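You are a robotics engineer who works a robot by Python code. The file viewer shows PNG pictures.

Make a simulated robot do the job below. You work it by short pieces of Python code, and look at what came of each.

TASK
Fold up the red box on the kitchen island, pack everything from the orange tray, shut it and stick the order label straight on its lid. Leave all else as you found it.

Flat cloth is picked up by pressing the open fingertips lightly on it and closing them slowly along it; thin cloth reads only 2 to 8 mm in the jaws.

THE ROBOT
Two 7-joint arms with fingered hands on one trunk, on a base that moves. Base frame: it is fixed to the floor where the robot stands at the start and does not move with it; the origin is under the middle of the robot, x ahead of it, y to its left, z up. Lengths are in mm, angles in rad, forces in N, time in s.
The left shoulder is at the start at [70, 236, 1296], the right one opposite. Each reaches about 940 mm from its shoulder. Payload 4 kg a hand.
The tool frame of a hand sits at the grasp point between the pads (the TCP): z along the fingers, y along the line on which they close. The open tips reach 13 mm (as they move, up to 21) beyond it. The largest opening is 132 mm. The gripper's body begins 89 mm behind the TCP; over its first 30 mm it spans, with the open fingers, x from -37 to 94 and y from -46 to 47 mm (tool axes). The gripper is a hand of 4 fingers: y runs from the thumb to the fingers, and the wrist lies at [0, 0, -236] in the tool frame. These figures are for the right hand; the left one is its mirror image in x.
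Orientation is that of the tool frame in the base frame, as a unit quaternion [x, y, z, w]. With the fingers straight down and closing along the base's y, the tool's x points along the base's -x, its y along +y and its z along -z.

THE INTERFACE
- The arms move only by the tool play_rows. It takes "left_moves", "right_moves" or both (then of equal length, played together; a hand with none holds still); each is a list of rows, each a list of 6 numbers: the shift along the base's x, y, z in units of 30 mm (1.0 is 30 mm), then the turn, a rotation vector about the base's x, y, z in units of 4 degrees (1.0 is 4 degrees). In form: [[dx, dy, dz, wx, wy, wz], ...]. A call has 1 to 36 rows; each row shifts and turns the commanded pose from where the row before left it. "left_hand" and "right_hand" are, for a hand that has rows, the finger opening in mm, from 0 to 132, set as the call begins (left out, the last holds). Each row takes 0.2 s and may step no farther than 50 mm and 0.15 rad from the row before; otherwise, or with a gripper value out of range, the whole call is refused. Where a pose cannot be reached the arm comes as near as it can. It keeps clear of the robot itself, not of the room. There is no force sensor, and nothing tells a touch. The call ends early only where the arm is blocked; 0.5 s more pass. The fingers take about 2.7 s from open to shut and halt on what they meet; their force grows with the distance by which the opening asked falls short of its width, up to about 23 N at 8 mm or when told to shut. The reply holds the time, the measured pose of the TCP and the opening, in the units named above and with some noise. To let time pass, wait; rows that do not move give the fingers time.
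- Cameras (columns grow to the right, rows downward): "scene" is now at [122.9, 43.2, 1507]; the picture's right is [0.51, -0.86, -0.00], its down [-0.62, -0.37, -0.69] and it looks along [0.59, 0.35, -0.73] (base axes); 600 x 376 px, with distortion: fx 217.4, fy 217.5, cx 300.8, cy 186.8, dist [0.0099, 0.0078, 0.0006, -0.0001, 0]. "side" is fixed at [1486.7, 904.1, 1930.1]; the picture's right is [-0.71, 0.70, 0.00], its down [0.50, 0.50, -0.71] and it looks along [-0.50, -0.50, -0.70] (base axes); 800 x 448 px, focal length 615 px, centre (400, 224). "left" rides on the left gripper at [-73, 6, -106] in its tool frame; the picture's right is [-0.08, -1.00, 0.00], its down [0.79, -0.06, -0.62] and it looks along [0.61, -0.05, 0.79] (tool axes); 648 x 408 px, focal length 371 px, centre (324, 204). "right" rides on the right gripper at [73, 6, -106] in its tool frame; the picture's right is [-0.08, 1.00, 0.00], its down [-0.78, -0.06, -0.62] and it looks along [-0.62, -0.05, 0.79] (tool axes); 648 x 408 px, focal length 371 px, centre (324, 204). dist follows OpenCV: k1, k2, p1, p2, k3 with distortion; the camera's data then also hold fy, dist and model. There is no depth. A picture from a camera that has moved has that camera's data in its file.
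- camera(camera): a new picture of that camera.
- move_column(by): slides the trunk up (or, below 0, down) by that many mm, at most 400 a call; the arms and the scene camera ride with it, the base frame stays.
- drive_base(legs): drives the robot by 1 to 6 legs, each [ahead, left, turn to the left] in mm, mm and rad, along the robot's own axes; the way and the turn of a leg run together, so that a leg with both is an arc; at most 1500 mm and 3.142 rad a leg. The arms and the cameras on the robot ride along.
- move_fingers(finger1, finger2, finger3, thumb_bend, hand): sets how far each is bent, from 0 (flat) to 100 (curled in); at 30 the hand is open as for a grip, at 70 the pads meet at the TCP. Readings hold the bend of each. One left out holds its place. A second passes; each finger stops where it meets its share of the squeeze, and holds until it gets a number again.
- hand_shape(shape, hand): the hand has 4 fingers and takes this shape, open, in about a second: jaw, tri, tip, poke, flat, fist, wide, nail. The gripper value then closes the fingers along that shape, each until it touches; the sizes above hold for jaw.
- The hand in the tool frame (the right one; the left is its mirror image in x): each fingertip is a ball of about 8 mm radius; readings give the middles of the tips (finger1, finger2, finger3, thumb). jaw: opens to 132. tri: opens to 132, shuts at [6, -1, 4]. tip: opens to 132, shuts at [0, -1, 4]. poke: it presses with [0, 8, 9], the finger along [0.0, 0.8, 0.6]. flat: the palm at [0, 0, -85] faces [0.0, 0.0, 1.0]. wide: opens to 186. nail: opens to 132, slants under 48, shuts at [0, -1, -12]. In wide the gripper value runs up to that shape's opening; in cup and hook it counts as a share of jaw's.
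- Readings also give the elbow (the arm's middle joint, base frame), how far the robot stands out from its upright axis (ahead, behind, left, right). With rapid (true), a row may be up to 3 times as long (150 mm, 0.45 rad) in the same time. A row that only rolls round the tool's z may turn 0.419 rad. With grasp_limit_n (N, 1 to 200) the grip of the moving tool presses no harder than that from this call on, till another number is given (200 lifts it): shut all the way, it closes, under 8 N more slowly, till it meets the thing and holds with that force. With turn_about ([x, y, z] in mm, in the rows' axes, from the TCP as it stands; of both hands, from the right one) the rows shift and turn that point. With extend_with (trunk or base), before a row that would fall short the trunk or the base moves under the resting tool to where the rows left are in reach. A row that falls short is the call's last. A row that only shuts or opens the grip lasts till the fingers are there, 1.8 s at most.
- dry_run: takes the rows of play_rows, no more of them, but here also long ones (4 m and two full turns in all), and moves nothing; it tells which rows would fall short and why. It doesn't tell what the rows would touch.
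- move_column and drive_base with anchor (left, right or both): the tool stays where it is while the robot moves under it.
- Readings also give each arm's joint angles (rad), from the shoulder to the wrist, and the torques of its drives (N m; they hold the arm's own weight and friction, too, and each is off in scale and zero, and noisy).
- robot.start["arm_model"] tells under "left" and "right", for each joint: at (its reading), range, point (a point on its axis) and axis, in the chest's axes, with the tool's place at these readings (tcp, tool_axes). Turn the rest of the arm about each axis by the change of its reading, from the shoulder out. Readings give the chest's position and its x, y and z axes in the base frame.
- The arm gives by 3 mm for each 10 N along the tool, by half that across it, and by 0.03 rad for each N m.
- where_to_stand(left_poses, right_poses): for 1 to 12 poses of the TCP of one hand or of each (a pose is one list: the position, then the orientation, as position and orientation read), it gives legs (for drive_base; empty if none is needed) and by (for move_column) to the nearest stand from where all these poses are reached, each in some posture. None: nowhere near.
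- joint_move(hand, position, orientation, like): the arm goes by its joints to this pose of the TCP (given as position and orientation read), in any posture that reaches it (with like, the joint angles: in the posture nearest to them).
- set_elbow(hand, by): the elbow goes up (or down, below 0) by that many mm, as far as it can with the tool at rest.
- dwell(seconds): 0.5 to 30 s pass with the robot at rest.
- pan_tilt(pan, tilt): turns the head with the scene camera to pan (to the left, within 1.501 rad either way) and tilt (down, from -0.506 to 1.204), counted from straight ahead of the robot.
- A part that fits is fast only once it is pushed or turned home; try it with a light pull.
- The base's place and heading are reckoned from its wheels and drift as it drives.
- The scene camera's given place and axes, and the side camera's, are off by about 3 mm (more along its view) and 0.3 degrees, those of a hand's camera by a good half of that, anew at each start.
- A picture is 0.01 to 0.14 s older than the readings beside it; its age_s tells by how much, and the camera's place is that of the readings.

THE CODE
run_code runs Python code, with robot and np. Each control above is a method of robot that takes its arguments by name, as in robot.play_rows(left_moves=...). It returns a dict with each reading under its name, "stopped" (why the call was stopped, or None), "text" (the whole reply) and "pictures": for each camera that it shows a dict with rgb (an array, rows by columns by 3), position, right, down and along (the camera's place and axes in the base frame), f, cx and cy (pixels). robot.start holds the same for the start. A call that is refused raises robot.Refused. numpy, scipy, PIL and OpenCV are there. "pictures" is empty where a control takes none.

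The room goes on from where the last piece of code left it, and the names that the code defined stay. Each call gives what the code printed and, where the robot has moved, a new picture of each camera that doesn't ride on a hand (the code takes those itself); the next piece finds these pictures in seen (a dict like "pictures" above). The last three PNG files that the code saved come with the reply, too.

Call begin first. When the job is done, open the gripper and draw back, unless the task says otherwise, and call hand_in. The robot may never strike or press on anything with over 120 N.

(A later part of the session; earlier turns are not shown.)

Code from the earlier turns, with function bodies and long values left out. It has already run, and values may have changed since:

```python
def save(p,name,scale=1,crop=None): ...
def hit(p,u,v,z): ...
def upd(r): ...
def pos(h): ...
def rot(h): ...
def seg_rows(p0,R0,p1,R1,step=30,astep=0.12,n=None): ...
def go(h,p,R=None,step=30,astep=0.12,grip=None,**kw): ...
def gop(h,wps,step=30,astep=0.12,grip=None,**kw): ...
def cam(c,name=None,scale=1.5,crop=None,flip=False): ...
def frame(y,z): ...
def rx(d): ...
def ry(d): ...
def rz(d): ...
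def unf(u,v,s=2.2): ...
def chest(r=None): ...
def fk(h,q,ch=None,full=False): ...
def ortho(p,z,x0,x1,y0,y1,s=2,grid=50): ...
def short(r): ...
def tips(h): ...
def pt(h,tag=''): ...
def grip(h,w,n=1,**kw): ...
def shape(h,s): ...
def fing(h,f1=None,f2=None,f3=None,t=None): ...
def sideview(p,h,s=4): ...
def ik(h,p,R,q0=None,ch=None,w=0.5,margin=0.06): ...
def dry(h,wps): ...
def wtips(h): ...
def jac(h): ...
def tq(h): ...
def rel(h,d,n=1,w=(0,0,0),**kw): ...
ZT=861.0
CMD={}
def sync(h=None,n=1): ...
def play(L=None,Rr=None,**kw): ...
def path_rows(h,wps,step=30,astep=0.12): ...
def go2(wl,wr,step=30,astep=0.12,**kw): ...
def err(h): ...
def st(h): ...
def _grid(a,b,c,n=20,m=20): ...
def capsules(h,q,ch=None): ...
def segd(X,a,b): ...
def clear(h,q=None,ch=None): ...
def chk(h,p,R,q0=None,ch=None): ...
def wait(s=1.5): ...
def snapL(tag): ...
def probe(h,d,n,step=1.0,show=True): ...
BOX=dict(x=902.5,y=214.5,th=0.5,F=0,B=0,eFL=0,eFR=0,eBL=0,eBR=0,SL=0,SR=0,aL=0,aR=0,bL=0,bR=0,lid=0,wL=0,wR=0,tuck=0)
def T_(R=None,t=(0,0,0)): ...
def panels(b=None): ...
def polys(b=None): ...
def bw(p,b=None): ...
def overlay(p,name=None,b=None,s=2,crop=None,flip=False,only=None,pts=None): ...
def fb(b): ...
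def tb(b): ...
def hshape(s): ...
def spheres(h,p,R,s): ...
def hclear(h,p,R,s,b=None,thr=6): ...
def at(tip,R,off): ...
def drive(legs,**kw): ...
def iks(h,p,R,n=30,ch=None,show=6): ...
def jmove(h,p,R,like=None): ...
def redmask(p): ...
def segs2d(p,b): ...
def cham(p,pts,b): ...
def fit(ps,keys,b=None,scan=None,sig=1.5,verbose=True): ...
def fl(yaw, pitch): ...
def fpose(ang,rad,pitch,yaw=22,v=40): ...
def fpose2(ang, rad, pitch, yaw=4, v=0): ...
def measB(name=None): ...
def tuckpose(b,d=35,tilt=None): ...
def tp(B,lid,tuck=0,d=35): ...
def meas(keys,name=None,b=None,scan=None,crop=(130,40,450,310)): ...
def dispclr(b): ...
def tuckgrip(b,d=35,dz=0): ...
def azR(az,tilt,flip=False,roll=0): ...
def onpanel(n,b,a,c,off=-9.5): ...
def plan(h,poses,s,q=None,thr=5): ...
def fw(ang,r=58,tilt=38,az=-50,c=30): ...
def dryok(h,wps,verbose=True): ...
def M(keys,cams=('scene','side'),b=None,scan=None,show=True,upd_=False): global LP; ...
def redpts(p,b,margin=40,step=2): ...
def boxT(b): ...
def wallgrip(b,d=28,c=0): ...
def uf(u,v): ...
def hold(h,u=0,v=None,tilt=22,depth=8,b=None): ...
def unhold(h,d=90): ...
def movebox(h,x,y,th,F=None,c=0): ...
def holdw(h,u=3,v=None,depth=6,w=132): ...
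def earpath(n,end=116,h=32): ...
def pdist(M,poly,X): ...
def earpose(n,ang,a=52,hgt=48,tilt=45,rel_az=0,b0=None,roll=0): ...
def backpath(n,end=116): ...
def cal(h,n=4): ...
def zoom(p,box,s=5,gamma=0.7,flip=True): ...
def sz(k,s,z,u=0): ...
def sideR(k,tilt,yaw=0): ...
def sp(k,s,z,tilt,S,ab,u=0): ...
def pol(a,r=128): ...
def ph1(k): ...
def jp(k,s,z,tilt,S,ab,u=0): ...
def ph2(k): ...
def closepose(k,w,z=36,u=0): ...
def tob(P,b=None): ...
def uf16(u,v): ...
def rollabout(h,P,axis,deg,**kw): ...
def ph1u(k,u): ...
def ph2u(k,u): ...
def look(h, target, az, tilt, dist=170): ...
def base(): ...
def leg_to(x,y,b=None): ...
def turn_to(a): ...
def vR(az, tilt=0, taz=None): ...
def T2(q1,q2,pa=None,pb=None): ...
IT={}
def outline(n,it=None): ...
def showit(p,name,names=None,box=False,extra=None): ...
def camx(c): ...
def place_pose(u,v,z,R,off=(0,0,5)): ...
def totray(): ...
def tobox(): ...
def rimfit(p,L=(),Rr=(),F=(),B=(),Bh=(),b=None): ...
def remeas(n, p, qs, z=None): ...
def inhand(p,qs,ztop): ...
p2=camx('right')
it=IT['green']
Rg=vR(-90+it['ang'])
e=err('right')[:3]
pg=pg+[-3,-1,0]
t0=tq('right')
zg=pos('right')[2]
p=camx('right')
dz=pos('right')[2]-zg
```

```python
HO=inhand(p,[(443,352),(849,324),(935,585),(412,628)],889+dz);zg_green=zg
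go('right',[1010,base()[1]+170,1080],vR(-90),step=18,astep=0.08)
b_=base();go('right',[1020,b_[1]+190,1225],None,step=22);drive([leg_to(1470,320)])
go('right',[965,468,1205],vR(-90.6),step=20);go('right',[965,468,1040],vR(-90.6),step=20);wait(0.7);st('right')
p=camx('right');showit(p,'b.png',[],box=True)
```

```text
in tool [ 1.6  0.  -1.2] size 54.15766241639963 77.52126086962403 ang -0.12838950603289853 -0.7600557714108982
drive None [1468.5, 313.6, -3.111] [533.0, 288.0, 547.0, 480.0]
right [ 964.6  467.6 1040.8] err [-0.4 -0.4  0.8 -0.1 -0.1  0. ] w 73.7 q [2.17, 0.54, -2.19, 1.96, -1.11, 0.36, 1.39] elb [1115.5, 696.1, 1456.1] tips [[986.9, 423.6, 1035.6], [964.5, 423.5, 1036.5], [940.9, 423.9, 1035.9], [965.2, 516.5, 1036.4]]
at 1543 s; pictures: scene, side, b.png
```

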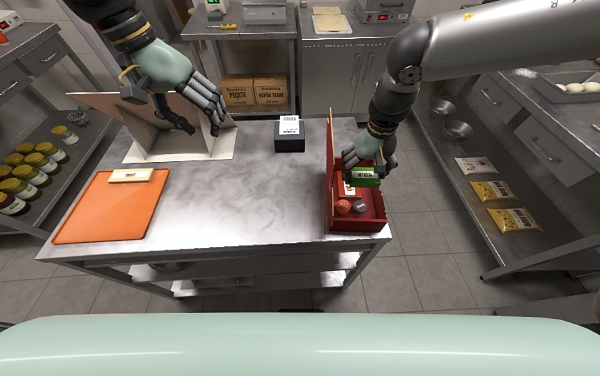

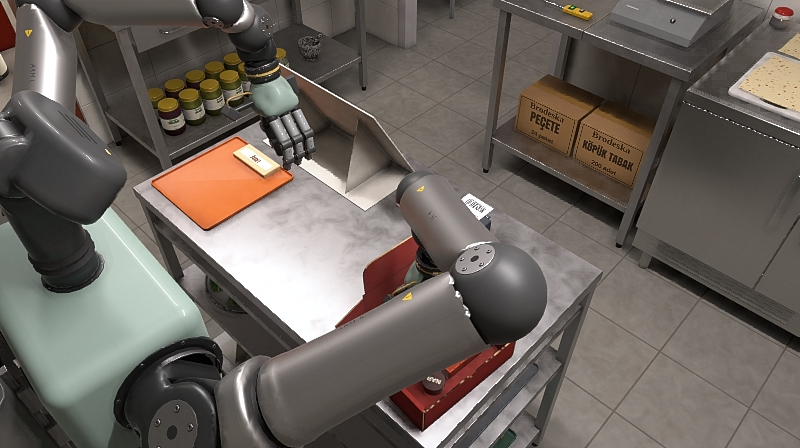

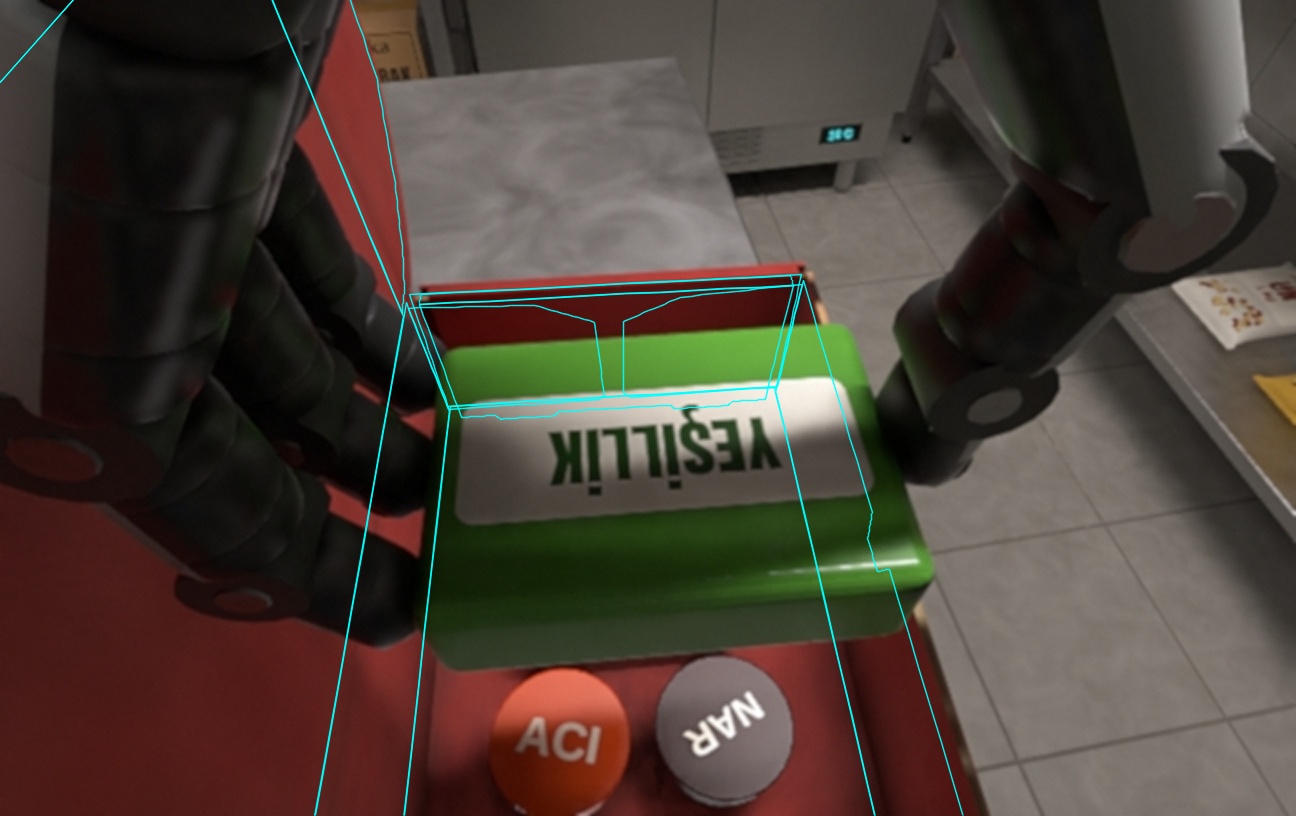

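```python
def relocate(p,qa,qn):
    A=hit(p,*uf(*qa),889);N=hit(p,*uf(*qn),889);d=(tob(A)+tob(N))[:2]/2-np.array([-1.2,42.9]);print(tob(A),tob(N),d)
    c=bw([d[0],d[1],0]);BOX.update(x=round(c[0],1),y=round(c[1],1));print(BOX['x'],BOX['y'])
relocate(p,(560,738),(724,727))
Rp=vR(BOX['th']);pp=at(np.r_[bw([0.5,-72,0])[:2],zg_green+27],Rp,[HO[0],0,0])
print(hclear('right',pp,Rp,(45,45,45,45),BOX,10));chk('right',pp,Rp)
go('right',pp+[0,0,80],Rp,step=15);wait(0.5);e=err('right')[:3];print(e);pp-=e*0.7
go('right',pp+[0,0,25],Rp,step=10);wait(0.5);p=camx('right');showit(p,'a.png',[],box=True);print(tob(pos('right')))
t0=tq('right')
for dzz in (6,3,1,-0.5):
    go('right',pp+[0,0,dzz],Rp,step=6);wait(0.5);print(dzz,pos('right')[2],err('right')[:3],tq('right')-t0)
p=camx('right');showit(p,'b.png',[],box=True)
```

```text
[24.7 38.9 28. ] [-29.3  39.6  28. ] [-1.1 -3.6]
927.3 460.4

right [853.7 460.7 914.8] e 0.0 0.0 q [1.85, 0.3, -2.33, 1.4, -0.94, 0.37, 1.16] elb [1053.6  618.6 1367.5] clear sign/table (392, 116)
[ 1.5 -1.2 -0.9]
[  1.1 -75.5  80. ]
6 920.2 [-0.3 -1.2 -1.2] [ 0.1  0.8 -0.2 -0.1  0.1  0.   0. ]
3 917.7 [-0.9 -1.2 -0.7] [-0.   0.8 -0.2  0.4 -0.   0.   0. ]
1 916.1 [-0.  -0.2 -0.3] [ 0.9  0.9 -0.1  0.5  0.   0.   0.1]
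-0.5 914.2 [-0.4 -2.  -0.7] [ 0.3  1.   0.4  0.1 -0.  -0.   0.1]
at 1553 s; pictures: scene, side, a.png, b.png
```

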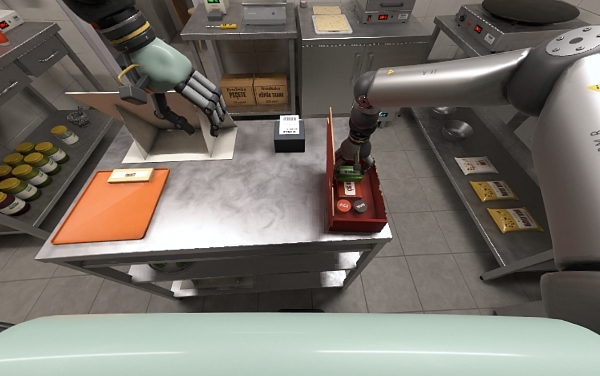

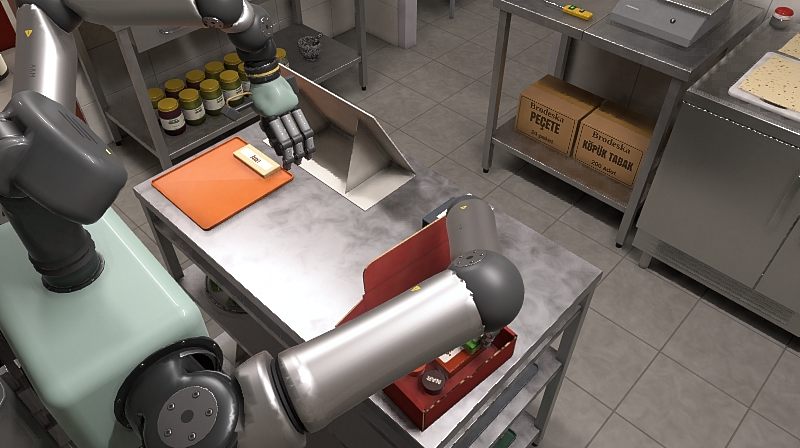

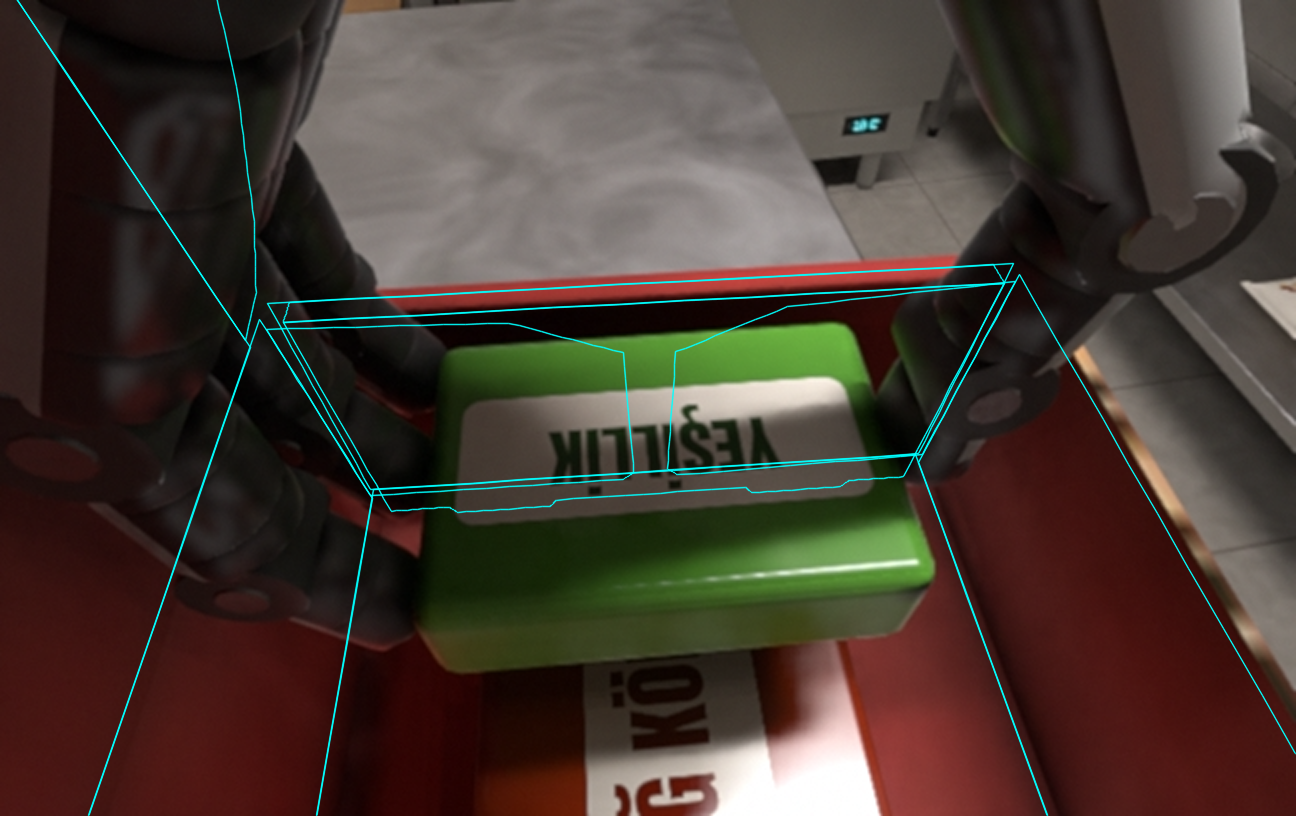

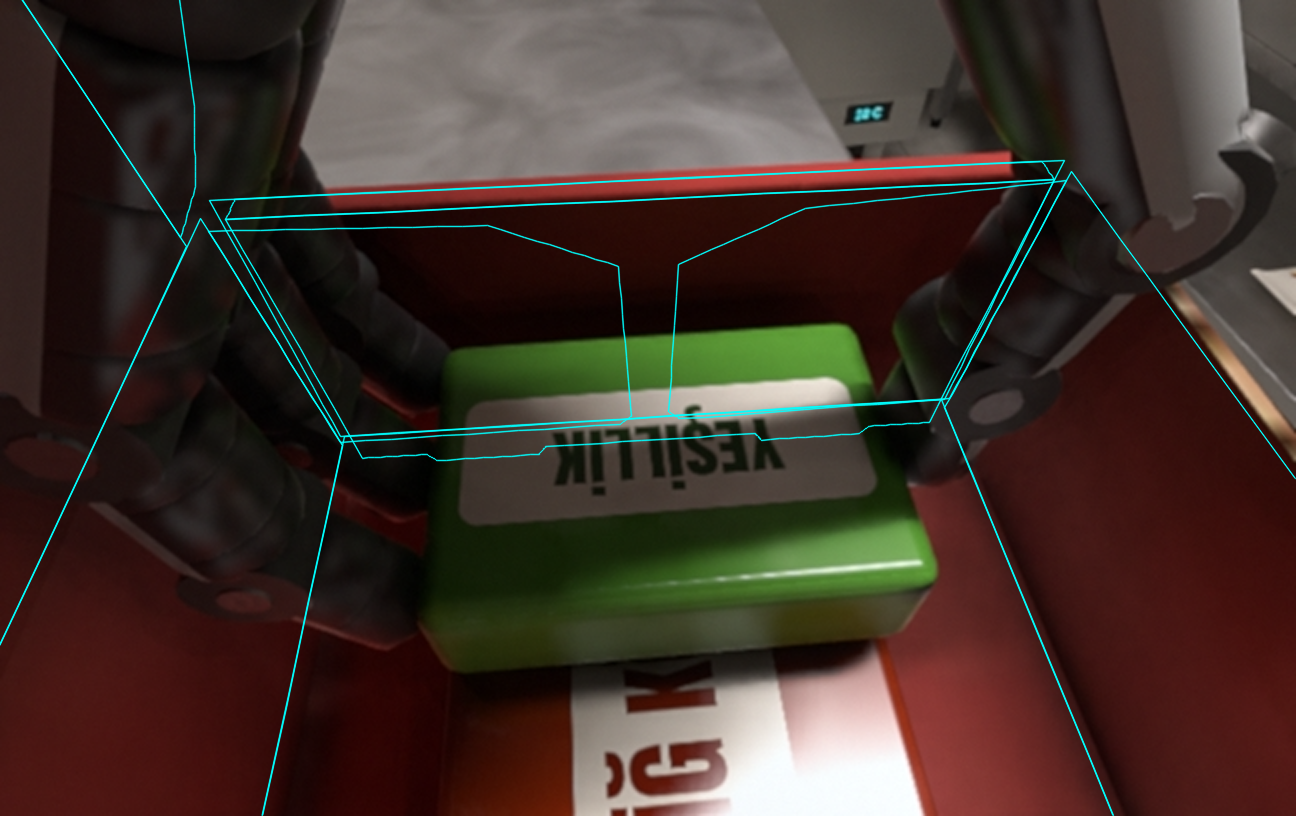

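```python
go('right',pp+[1.5,1,-1.5],Rp,step=6);wait(0.5);print(pos('right'),tq('right')-t0)
grip('right',86,6);wait(1)
rel('right',[0,0,60],6);go('right',CMD['right'][0]+[90,8,60],None,step=20);wait(0.5)
p=camx('right');showit(p,'a.png',[],box=True)
Rc=vR(-45)
totray()
go('right',[900,-270,1060],vR(4),step=25,grip=100);go('right',[880,-280,975],None,step=20);wait(1);st('right')
p2=camx('right');showit(p2,'b.png',['lavas'])
```

```text
[854.6 459.9 913.5] [ 0.9  0.1 -0.1  0.3 -0.   0.   0. ]
drive None [1494.4, -437.6, -3.103] [577.0, 288.0, 548.0, 463.0]
right [ 881.1 -278.8  974.7] err [ 1.1  1.2 -0.3  0.  -0.2 -0. ] w 98.5 q [1.94, 0.38, -2.24, 1.46, -1.08, 0.39, -0.55] elb [1094.3, -110.5, 1397.3] tips [[936.9, -252.1, 969.8], [938.4, -275.0, 969.7], [940.8, -297.5, 969.5], [822.0, -282.7, 971.0]]
at 1573 s; pictures: scene, side, a.png, b.png
```

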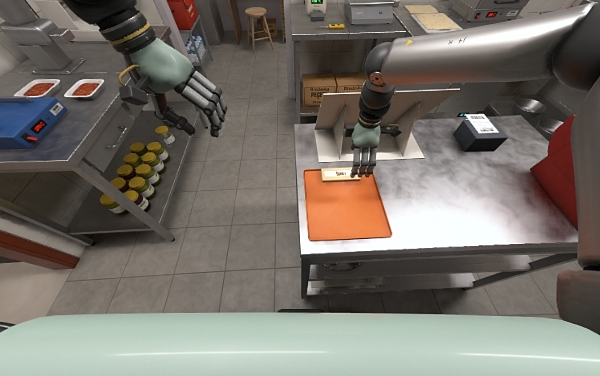

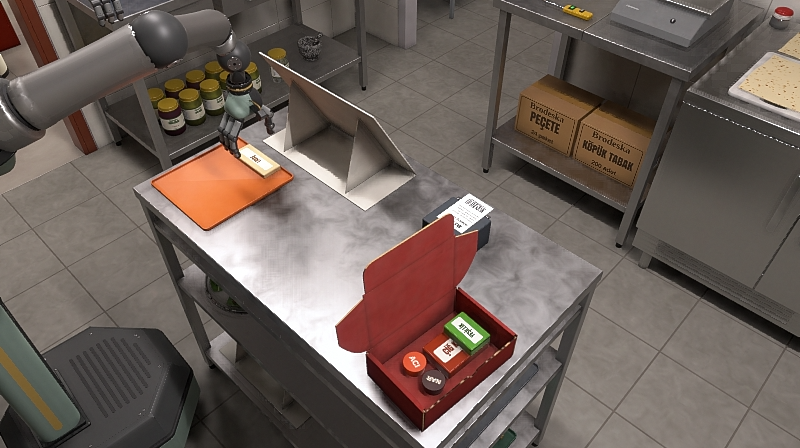

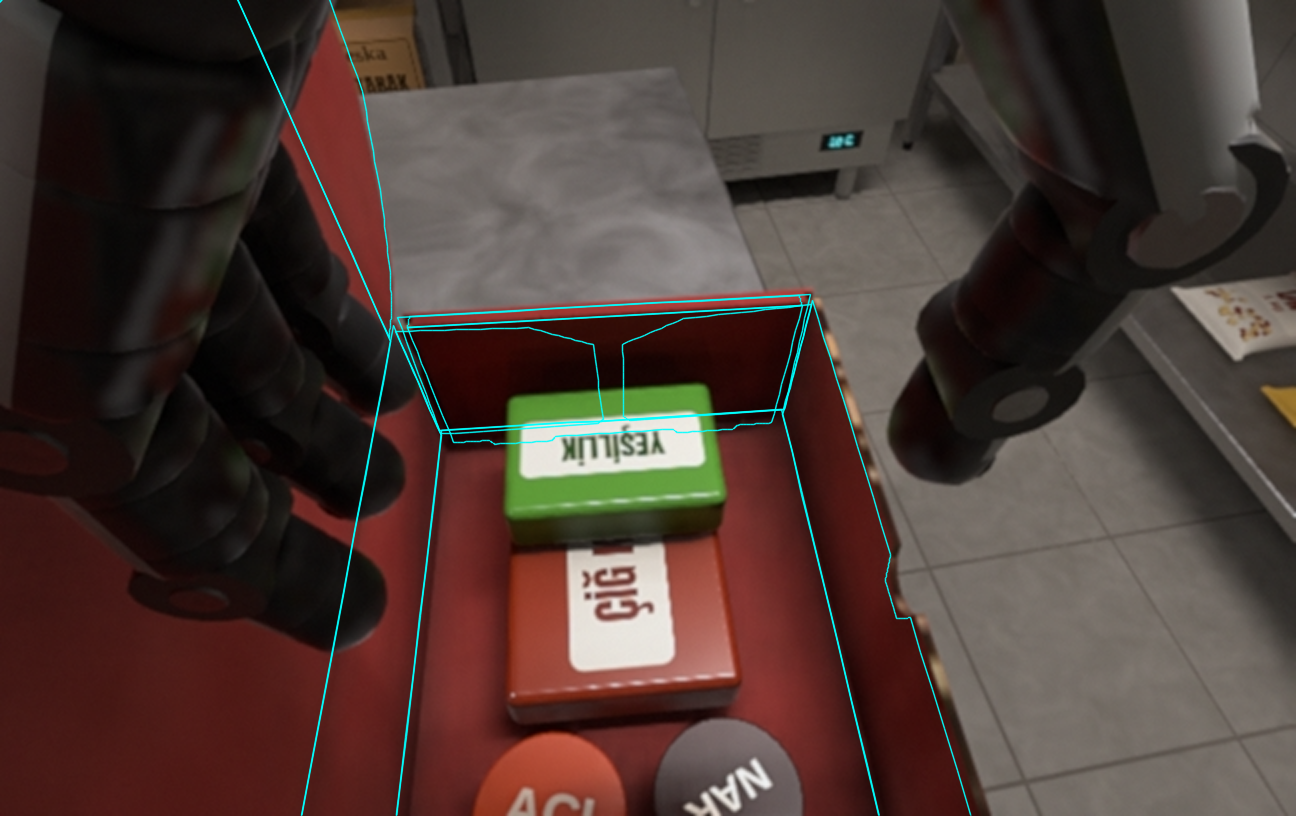

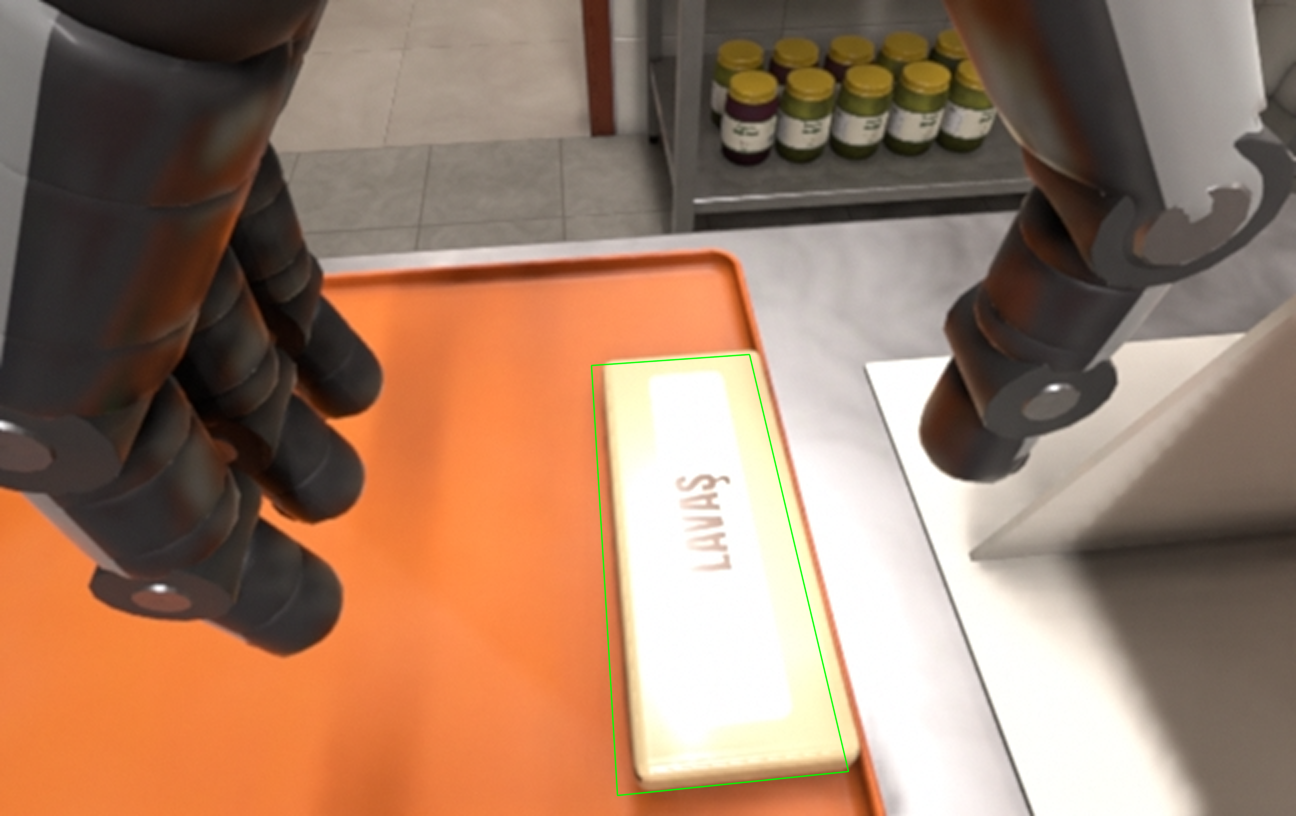

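```python
print('green in box',[tob(hit(p,*uf(*q),915)).tolist() for q in [(508,398),(709,382),(727,496),(503,514)]])
remeas('lavas',p2,[(757,349),(862,757),(637,778),(604,361)])
it=IT['lavas'];Rl=vR(it['ang']);ex=rz(it['ang']).apply([1,0,0])
th_t=tips('right')[3];print(th_t)
tp=np.r_[it['c'][:2],882.5]-ex*(29+14)
pg=at(tp,Rl,[0,th_t[1],4]);chk('right',pg,Rl)
go('right',pg+[0,0,35],Rl,step=15);wait(0.5);e=err('right')[:3];print(e);pg-=0.8*e
go('right',pg+[0,0,8],Rl,step=8);t0=tq('right');go('right',pg,Rl,step=4);wait(0.5);st('right');print(tq('right')-t0)
p=camx('right');showit(p,'a.png',['lavas'])
go('right',pg+ex*32,Rl,step=4);wait(0.5);st('right')
p=camx('right');showit(p,'b.png',['lavas'])
```

```text
green in box [[40.8, -98.1, 54.0], [-38.4, -100.1, 54.0], [-38.1, -47.3, 54.0], [40.4, -46.1, 54.0]]
lavas shift [-3.9 -3.2  0. ] 56.1 138.4 5.0
[  0.2 -59.2   3.5]
right [ 879.7 -318.2  886.5] e 0.0 0.0 q [1.75, 0.26, -2.26, 1.31, -0.98, 0.32, -0.53] elb [1073.1 -151.8 1335. ] clear sign/table (101, 88)
[ 1.6 -0.7 -0.1]
right [ 879.4 -316.4  886.6] err [ 1.   1.2  0.   0.1  0.2 -0.1] w 98.5 q [1.71, 0.29, -2.18, 1.32, -1.04, 0.26, -0.56] elb [1075.1, -142.9, 1330.0] tips [[934.7, -288.7, 881.3], [936.6, -311.6, 881.2], [939.3, -334.1, 880.9], [820.4, -321.3, 883.3]]
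[-0.9  0.2  0.5 -0.1 -0.1 -0.1  0. ]
right [ 911.6 -314.2  885.7] err [ 1.3  0.6 -0.9  0.1  0.1 -0.1] w 98.5 q [1.72, 0.36, -2.16, 1.48, -1.05, 0.18, -0.5] elb [1079.1, -116.8, 1333.3] tips [[966.9, -286.5, 880.6], [968.8, -309.4, 880.4], [971.5, -331.9, 880.2], [852.6, -319.1, 882.3]]
at 1579 s; pictures: scene, side, a.png, b.png
```

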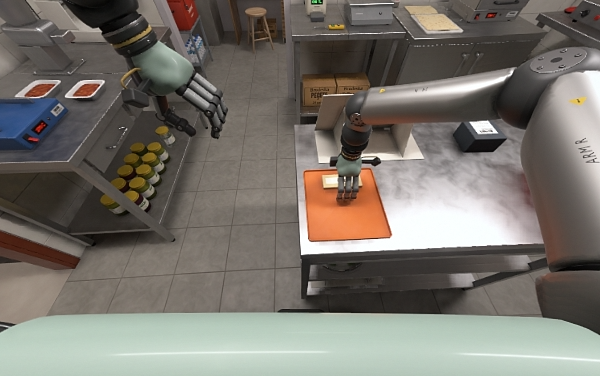

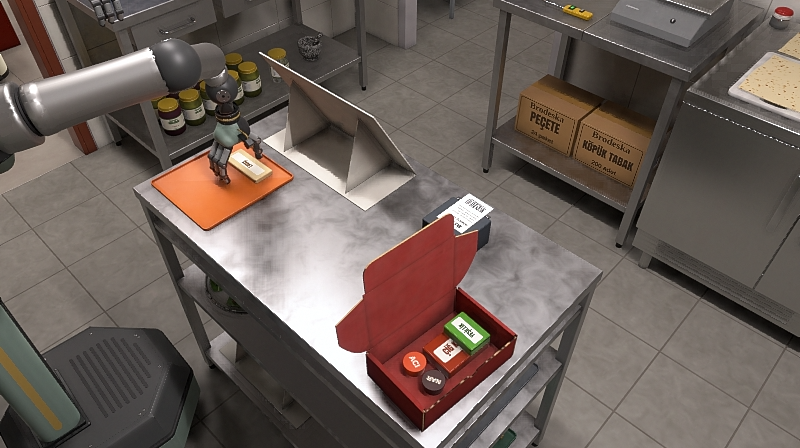

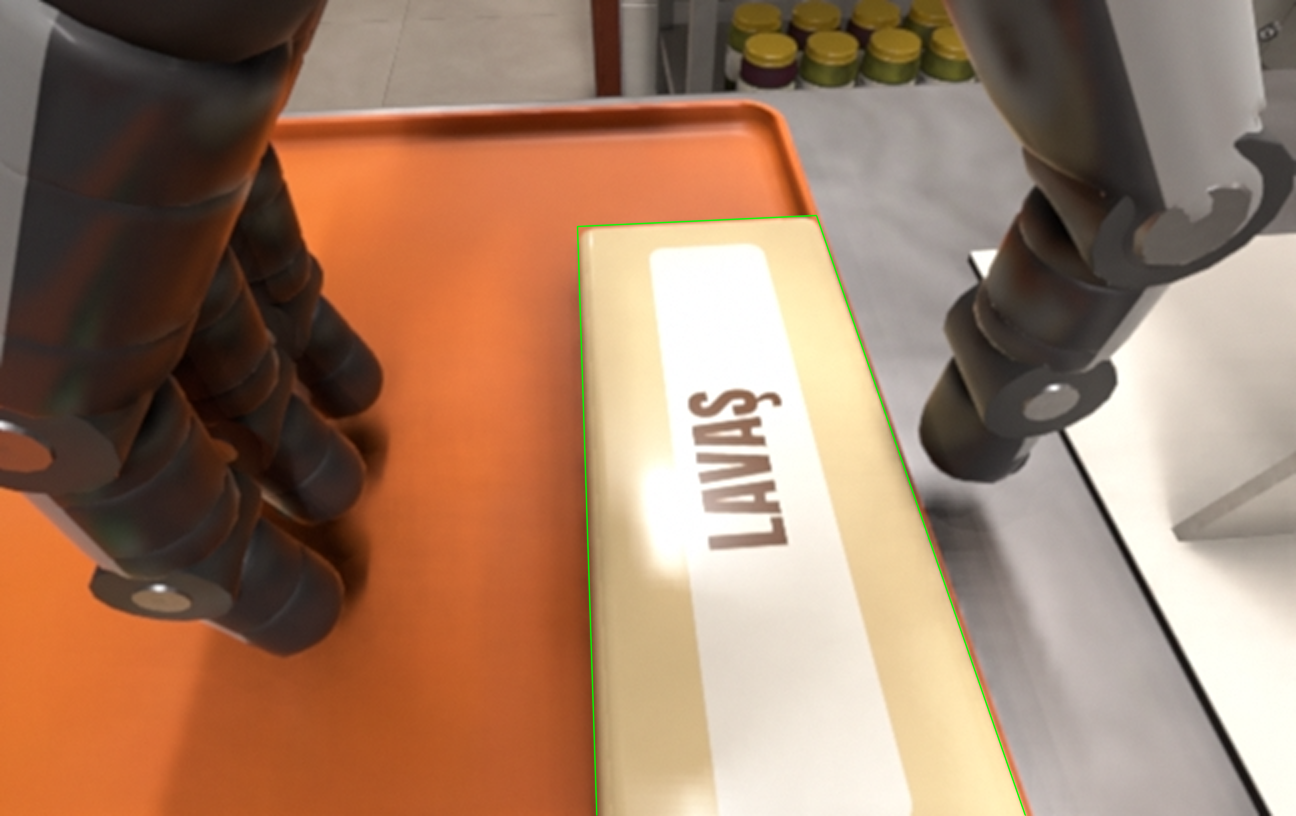

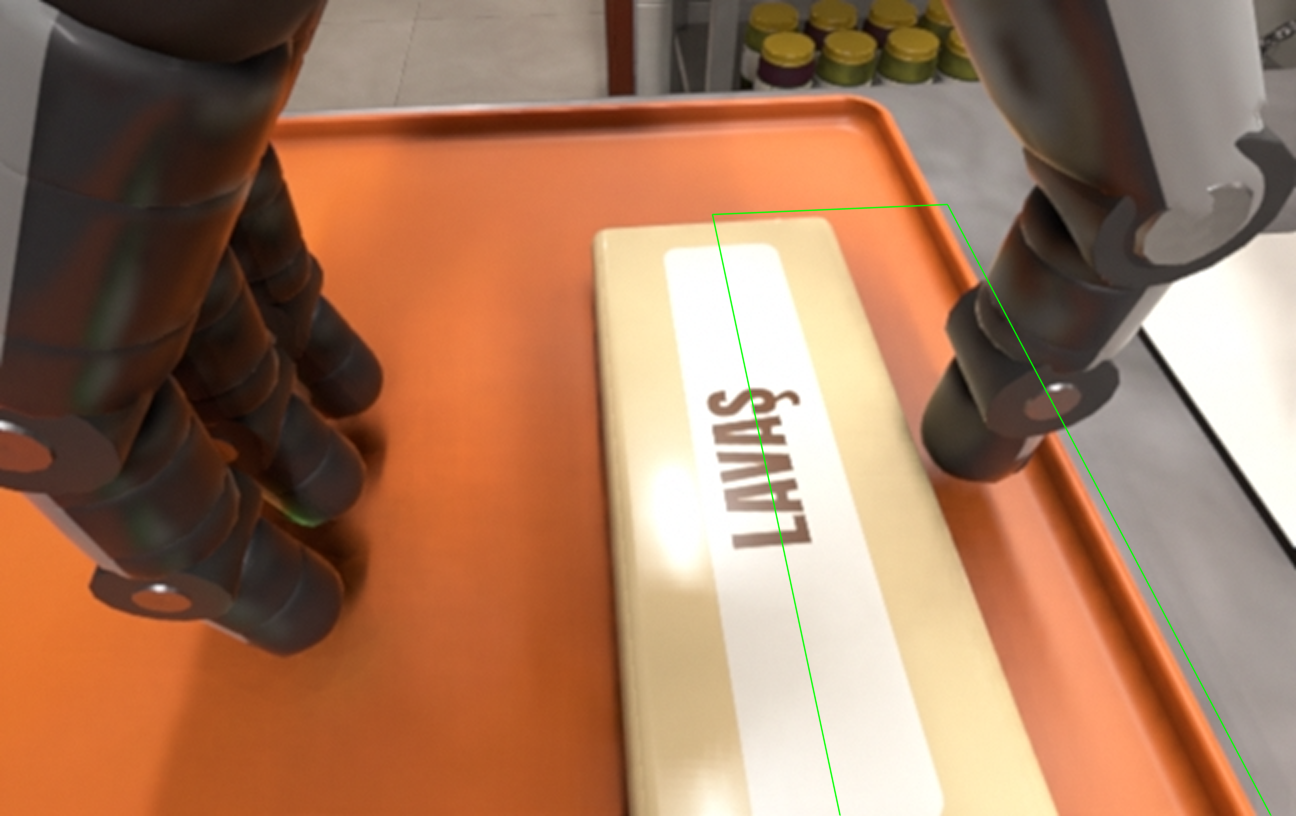

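```python
X=np.array([hit(p,*uf(*q),880.5) for q in [(594,229),(829,214),(628,810),(1054,810)]]);c=X[:2].mean(0);d=X[2:].mean(0)-c;d/=np.linalg.norm(d);ctr=c+d*69.3;ang=np.degrees(np.arctan2(d[1],d[0]))-90;print(ctr,ang,np.linalg.norm(X[0]-X[1]))
IT['lavas'].update(c=ctr,ang=ang);Rl=vR(ang)
rel('right',[-2,0,14],3)
pg=at(np.r_[ctr[:2],875],Rl,[0,-1,5])
go('right',pg+[0,0,22],Rl,step=6,grip=67);wait(1);e=err('right')[:3];print(e);pg-=0.8*e
t0=tq('right');go('right',pg,Rl,step=5);wait(0.5);st('right');print(tq('right')-t0)
grip('right',0,8,grasp_limit_n=12);wait(1.5);pt('right');zg=pos('right')[2];print(zg)
rel('right',[0,0,40],6);wait(1);p=camx('right');st('right');dz=pos('right')[2]-zg
showit(p,'a.png',[]);cam('side','b.png',5,crop=(150,110,310,230))
```

```text
[ 891.8 -315.2  880.5] 5.32991923042961 55.949927104137885
[ 2.2  0.3 -0.4]
right [ 892.5 -314.6  880.7] err [1.4 0.8 0.4 0.1 0.1 0.1] w 67.4 q [1.7, 0.32, -2.16, 1.38, -1.04, 0.22, -0.56] elb [1075.6, -130.3, 1326.1] tips [[930.3, -288.4, 875.8], [933.5, -310.7, 875.6], [936.2, -333.8, 876.4], [849.9, -318.3, 876.6]]
[-0.1  0.4 -0.9  0.1  0.   0.1  0.1]
 jaw 53.3 [54.0, 54.0, 54.0, 53.0] [[22.9, 33.6, 5.5], [-0.1, 33.7, 5.0], [-23.2, 33.5, 5.2], [0.2, -36.8, 2.5]]
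880.5
right [ 893.  -315.4  919.9] err [ 1.9  0.  -0.4  0.1  0.1  0.1] w 53.3 q [1.77, 0.35, -2.13, 1.42, -1.1, 0.25, -0.55] elb [1079.9, -126.5, 1347.3] tips [[924.3, -289.4, 914.4], [926.6, -312.3, 914.9], [928.5, -335.3, 914.6], [856.3, -318.7, 917.4]]
at 1591 s; pictures: scene, side, a.png, b.png
```

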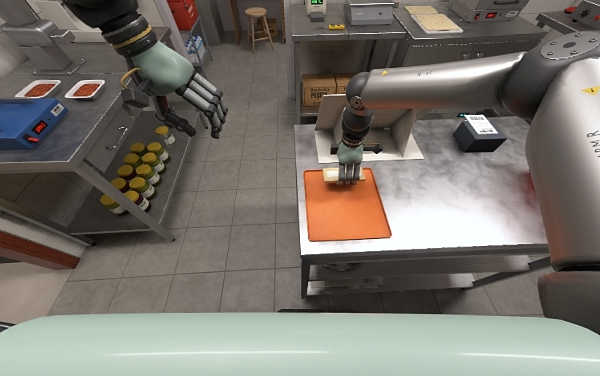

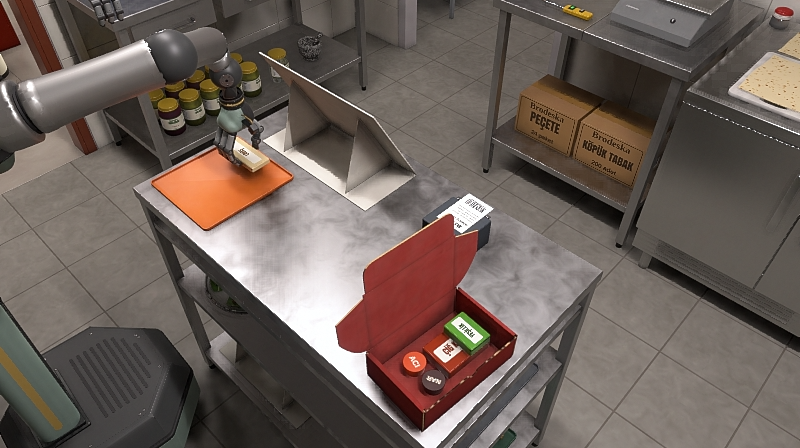

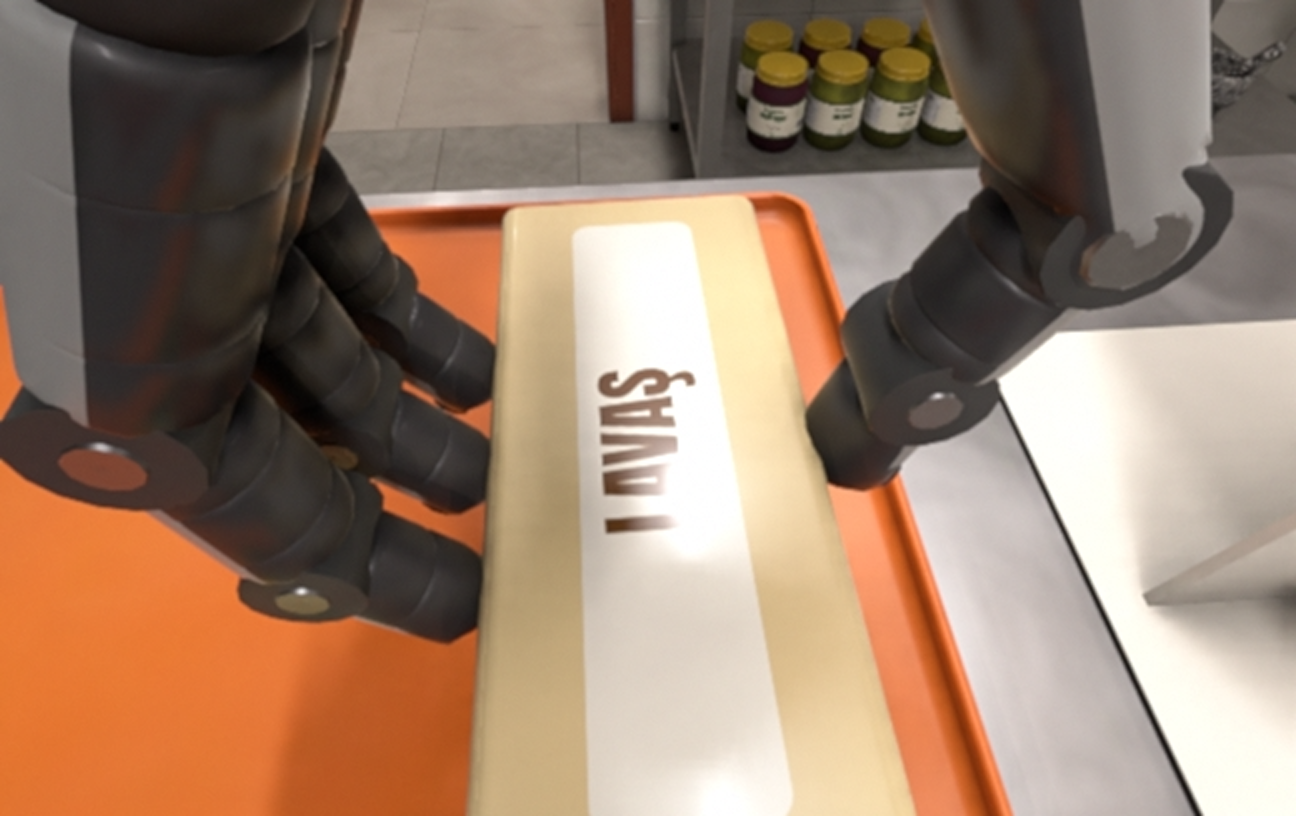

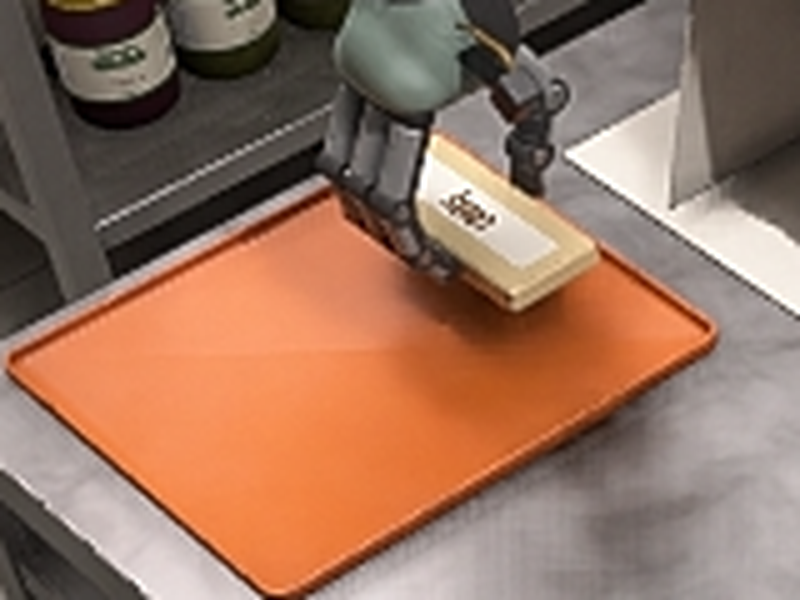

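```python
X=np.array([hit(p,*uf(*q),880.5+dz) for q in [(503,208),(751,194),(469,810),(915,810)]]);T=rot('right').inv().apply(X-pos('right'));print(T)
HO=np.array([T[:2,0].mean()+69.3,T[:,1].mean(),0]);print(HO);zg_l=zg
gop('right',[([930,-300,1000],Rl),([1000,base()[1]+170,1080],vR(-90))],step=18,astep=0.08)
b_=base();go('right',[1010,b_[1]+190,1225],None,step=22);drive([leg_to(1475,320)])
go('right',[965,475,1205],vR(-90.6),step=20);go('right',[950,470,1030],vR(-90.6),step=20);wait(0.7);st('right')
p=camx('right');showit(p,'b.png',[],box=True)
```

```text
[[-72.5  27.9  -0.1]
 [-73.6 -30.4  -0.1]
 [ 52.5  26.8   0. ]
 [ 56.9 -30.6   0.1]]
[-3.8 -1.6  0. ]
drive None [1478.7, 310.9, -3.109] [532.0, 288.0, 548.0, 482.0]
right [ 951.   468.7 1029.5] err [ 1.  -1.3 -0.5 -0.2  0.2  0.1] w 53.2 q [2.12, 0.52, -2.21, 1.86, -1.11, 0.35, 1.31] elb [1119.0, 686.6, 1449.2] tips [[973.6, 434.9, 1024.0], [950.6, 435.0, 1024.6], [927.5, 435.4, 1024.5], [951.5, 505.5, 1026.9]]
at 1608 s; pictures: scene, side, b.png
```

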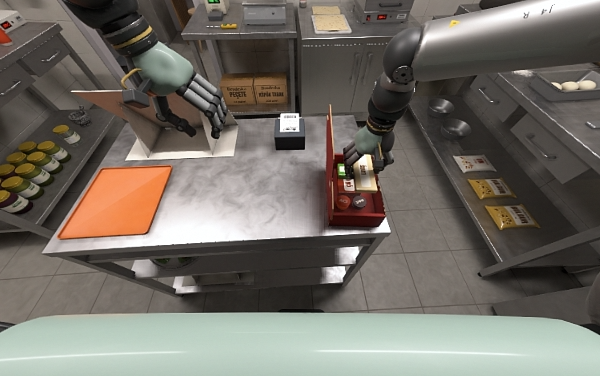

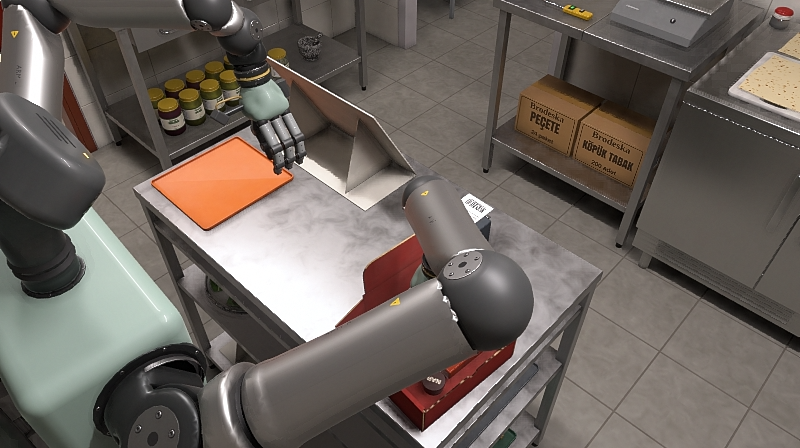

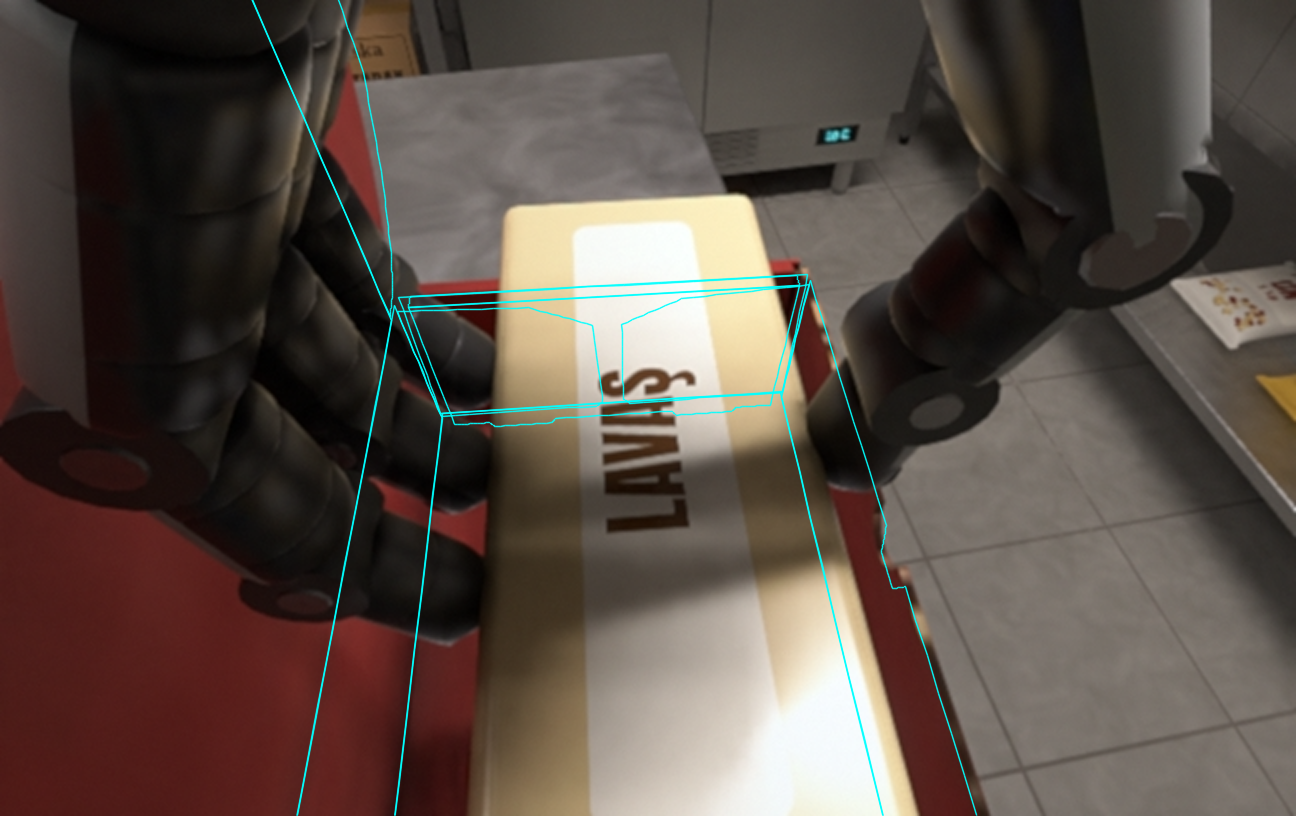

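```python
print(tob(hit(p,*uf(800,260),ZT+75.5)),tob(hit(p,*uf(908,567),ZT+74.5)),tob(hit(p,*uf(985,800),ZT+74.5)))
pr_=dict(p)
q1=tob(hit(p,*uf(800,260),ZT+75.5));q2=tob(hit(p,*uf(908,567),ZT+74.5))
d=np.array([((q1[0]+80.3)+(q2[0]+83.5))/2,((q1[1]+126.5)+(q2[1]-9))/2]);print(d)
c=bw([d[0],d[1],0]);BOX.update(x=round(c[0],1),y=round(c[1],1));print(BOX['x'],BOX['y'])
Rp=vR(BOX['th']);pp=at(np.r_[bw([0,30.5,0])[:2],zg_l+26.5],Rp,HO)
go('right',pp+[0,0,80],Rp,step=15);wait(0.5);e=err('right')[:3];print(e);pp-=e*0.7
go('right',pp+[0,0,35],Rp,step=10);wait(0.5);p=camx('right');showit(p,'a.png',[],box=True);print(tob(pos('right')))
s=camx('scene');save(zoom(s,(310,150,410,240),s=9,gamma=0.7,flip=False),'b.png')
```

```text
[ -79.3 -133.2   75.5] [-83.7   3.2  74.5] [-84.3  65.3  74.5]
[ 0.4 -6.2]
921.0 460.1
[ 1.  -3.2 -0.8]
[ 0.5 33.9 80.8]
at 1612 s; pictures: scene, side, a.png, b.png
```

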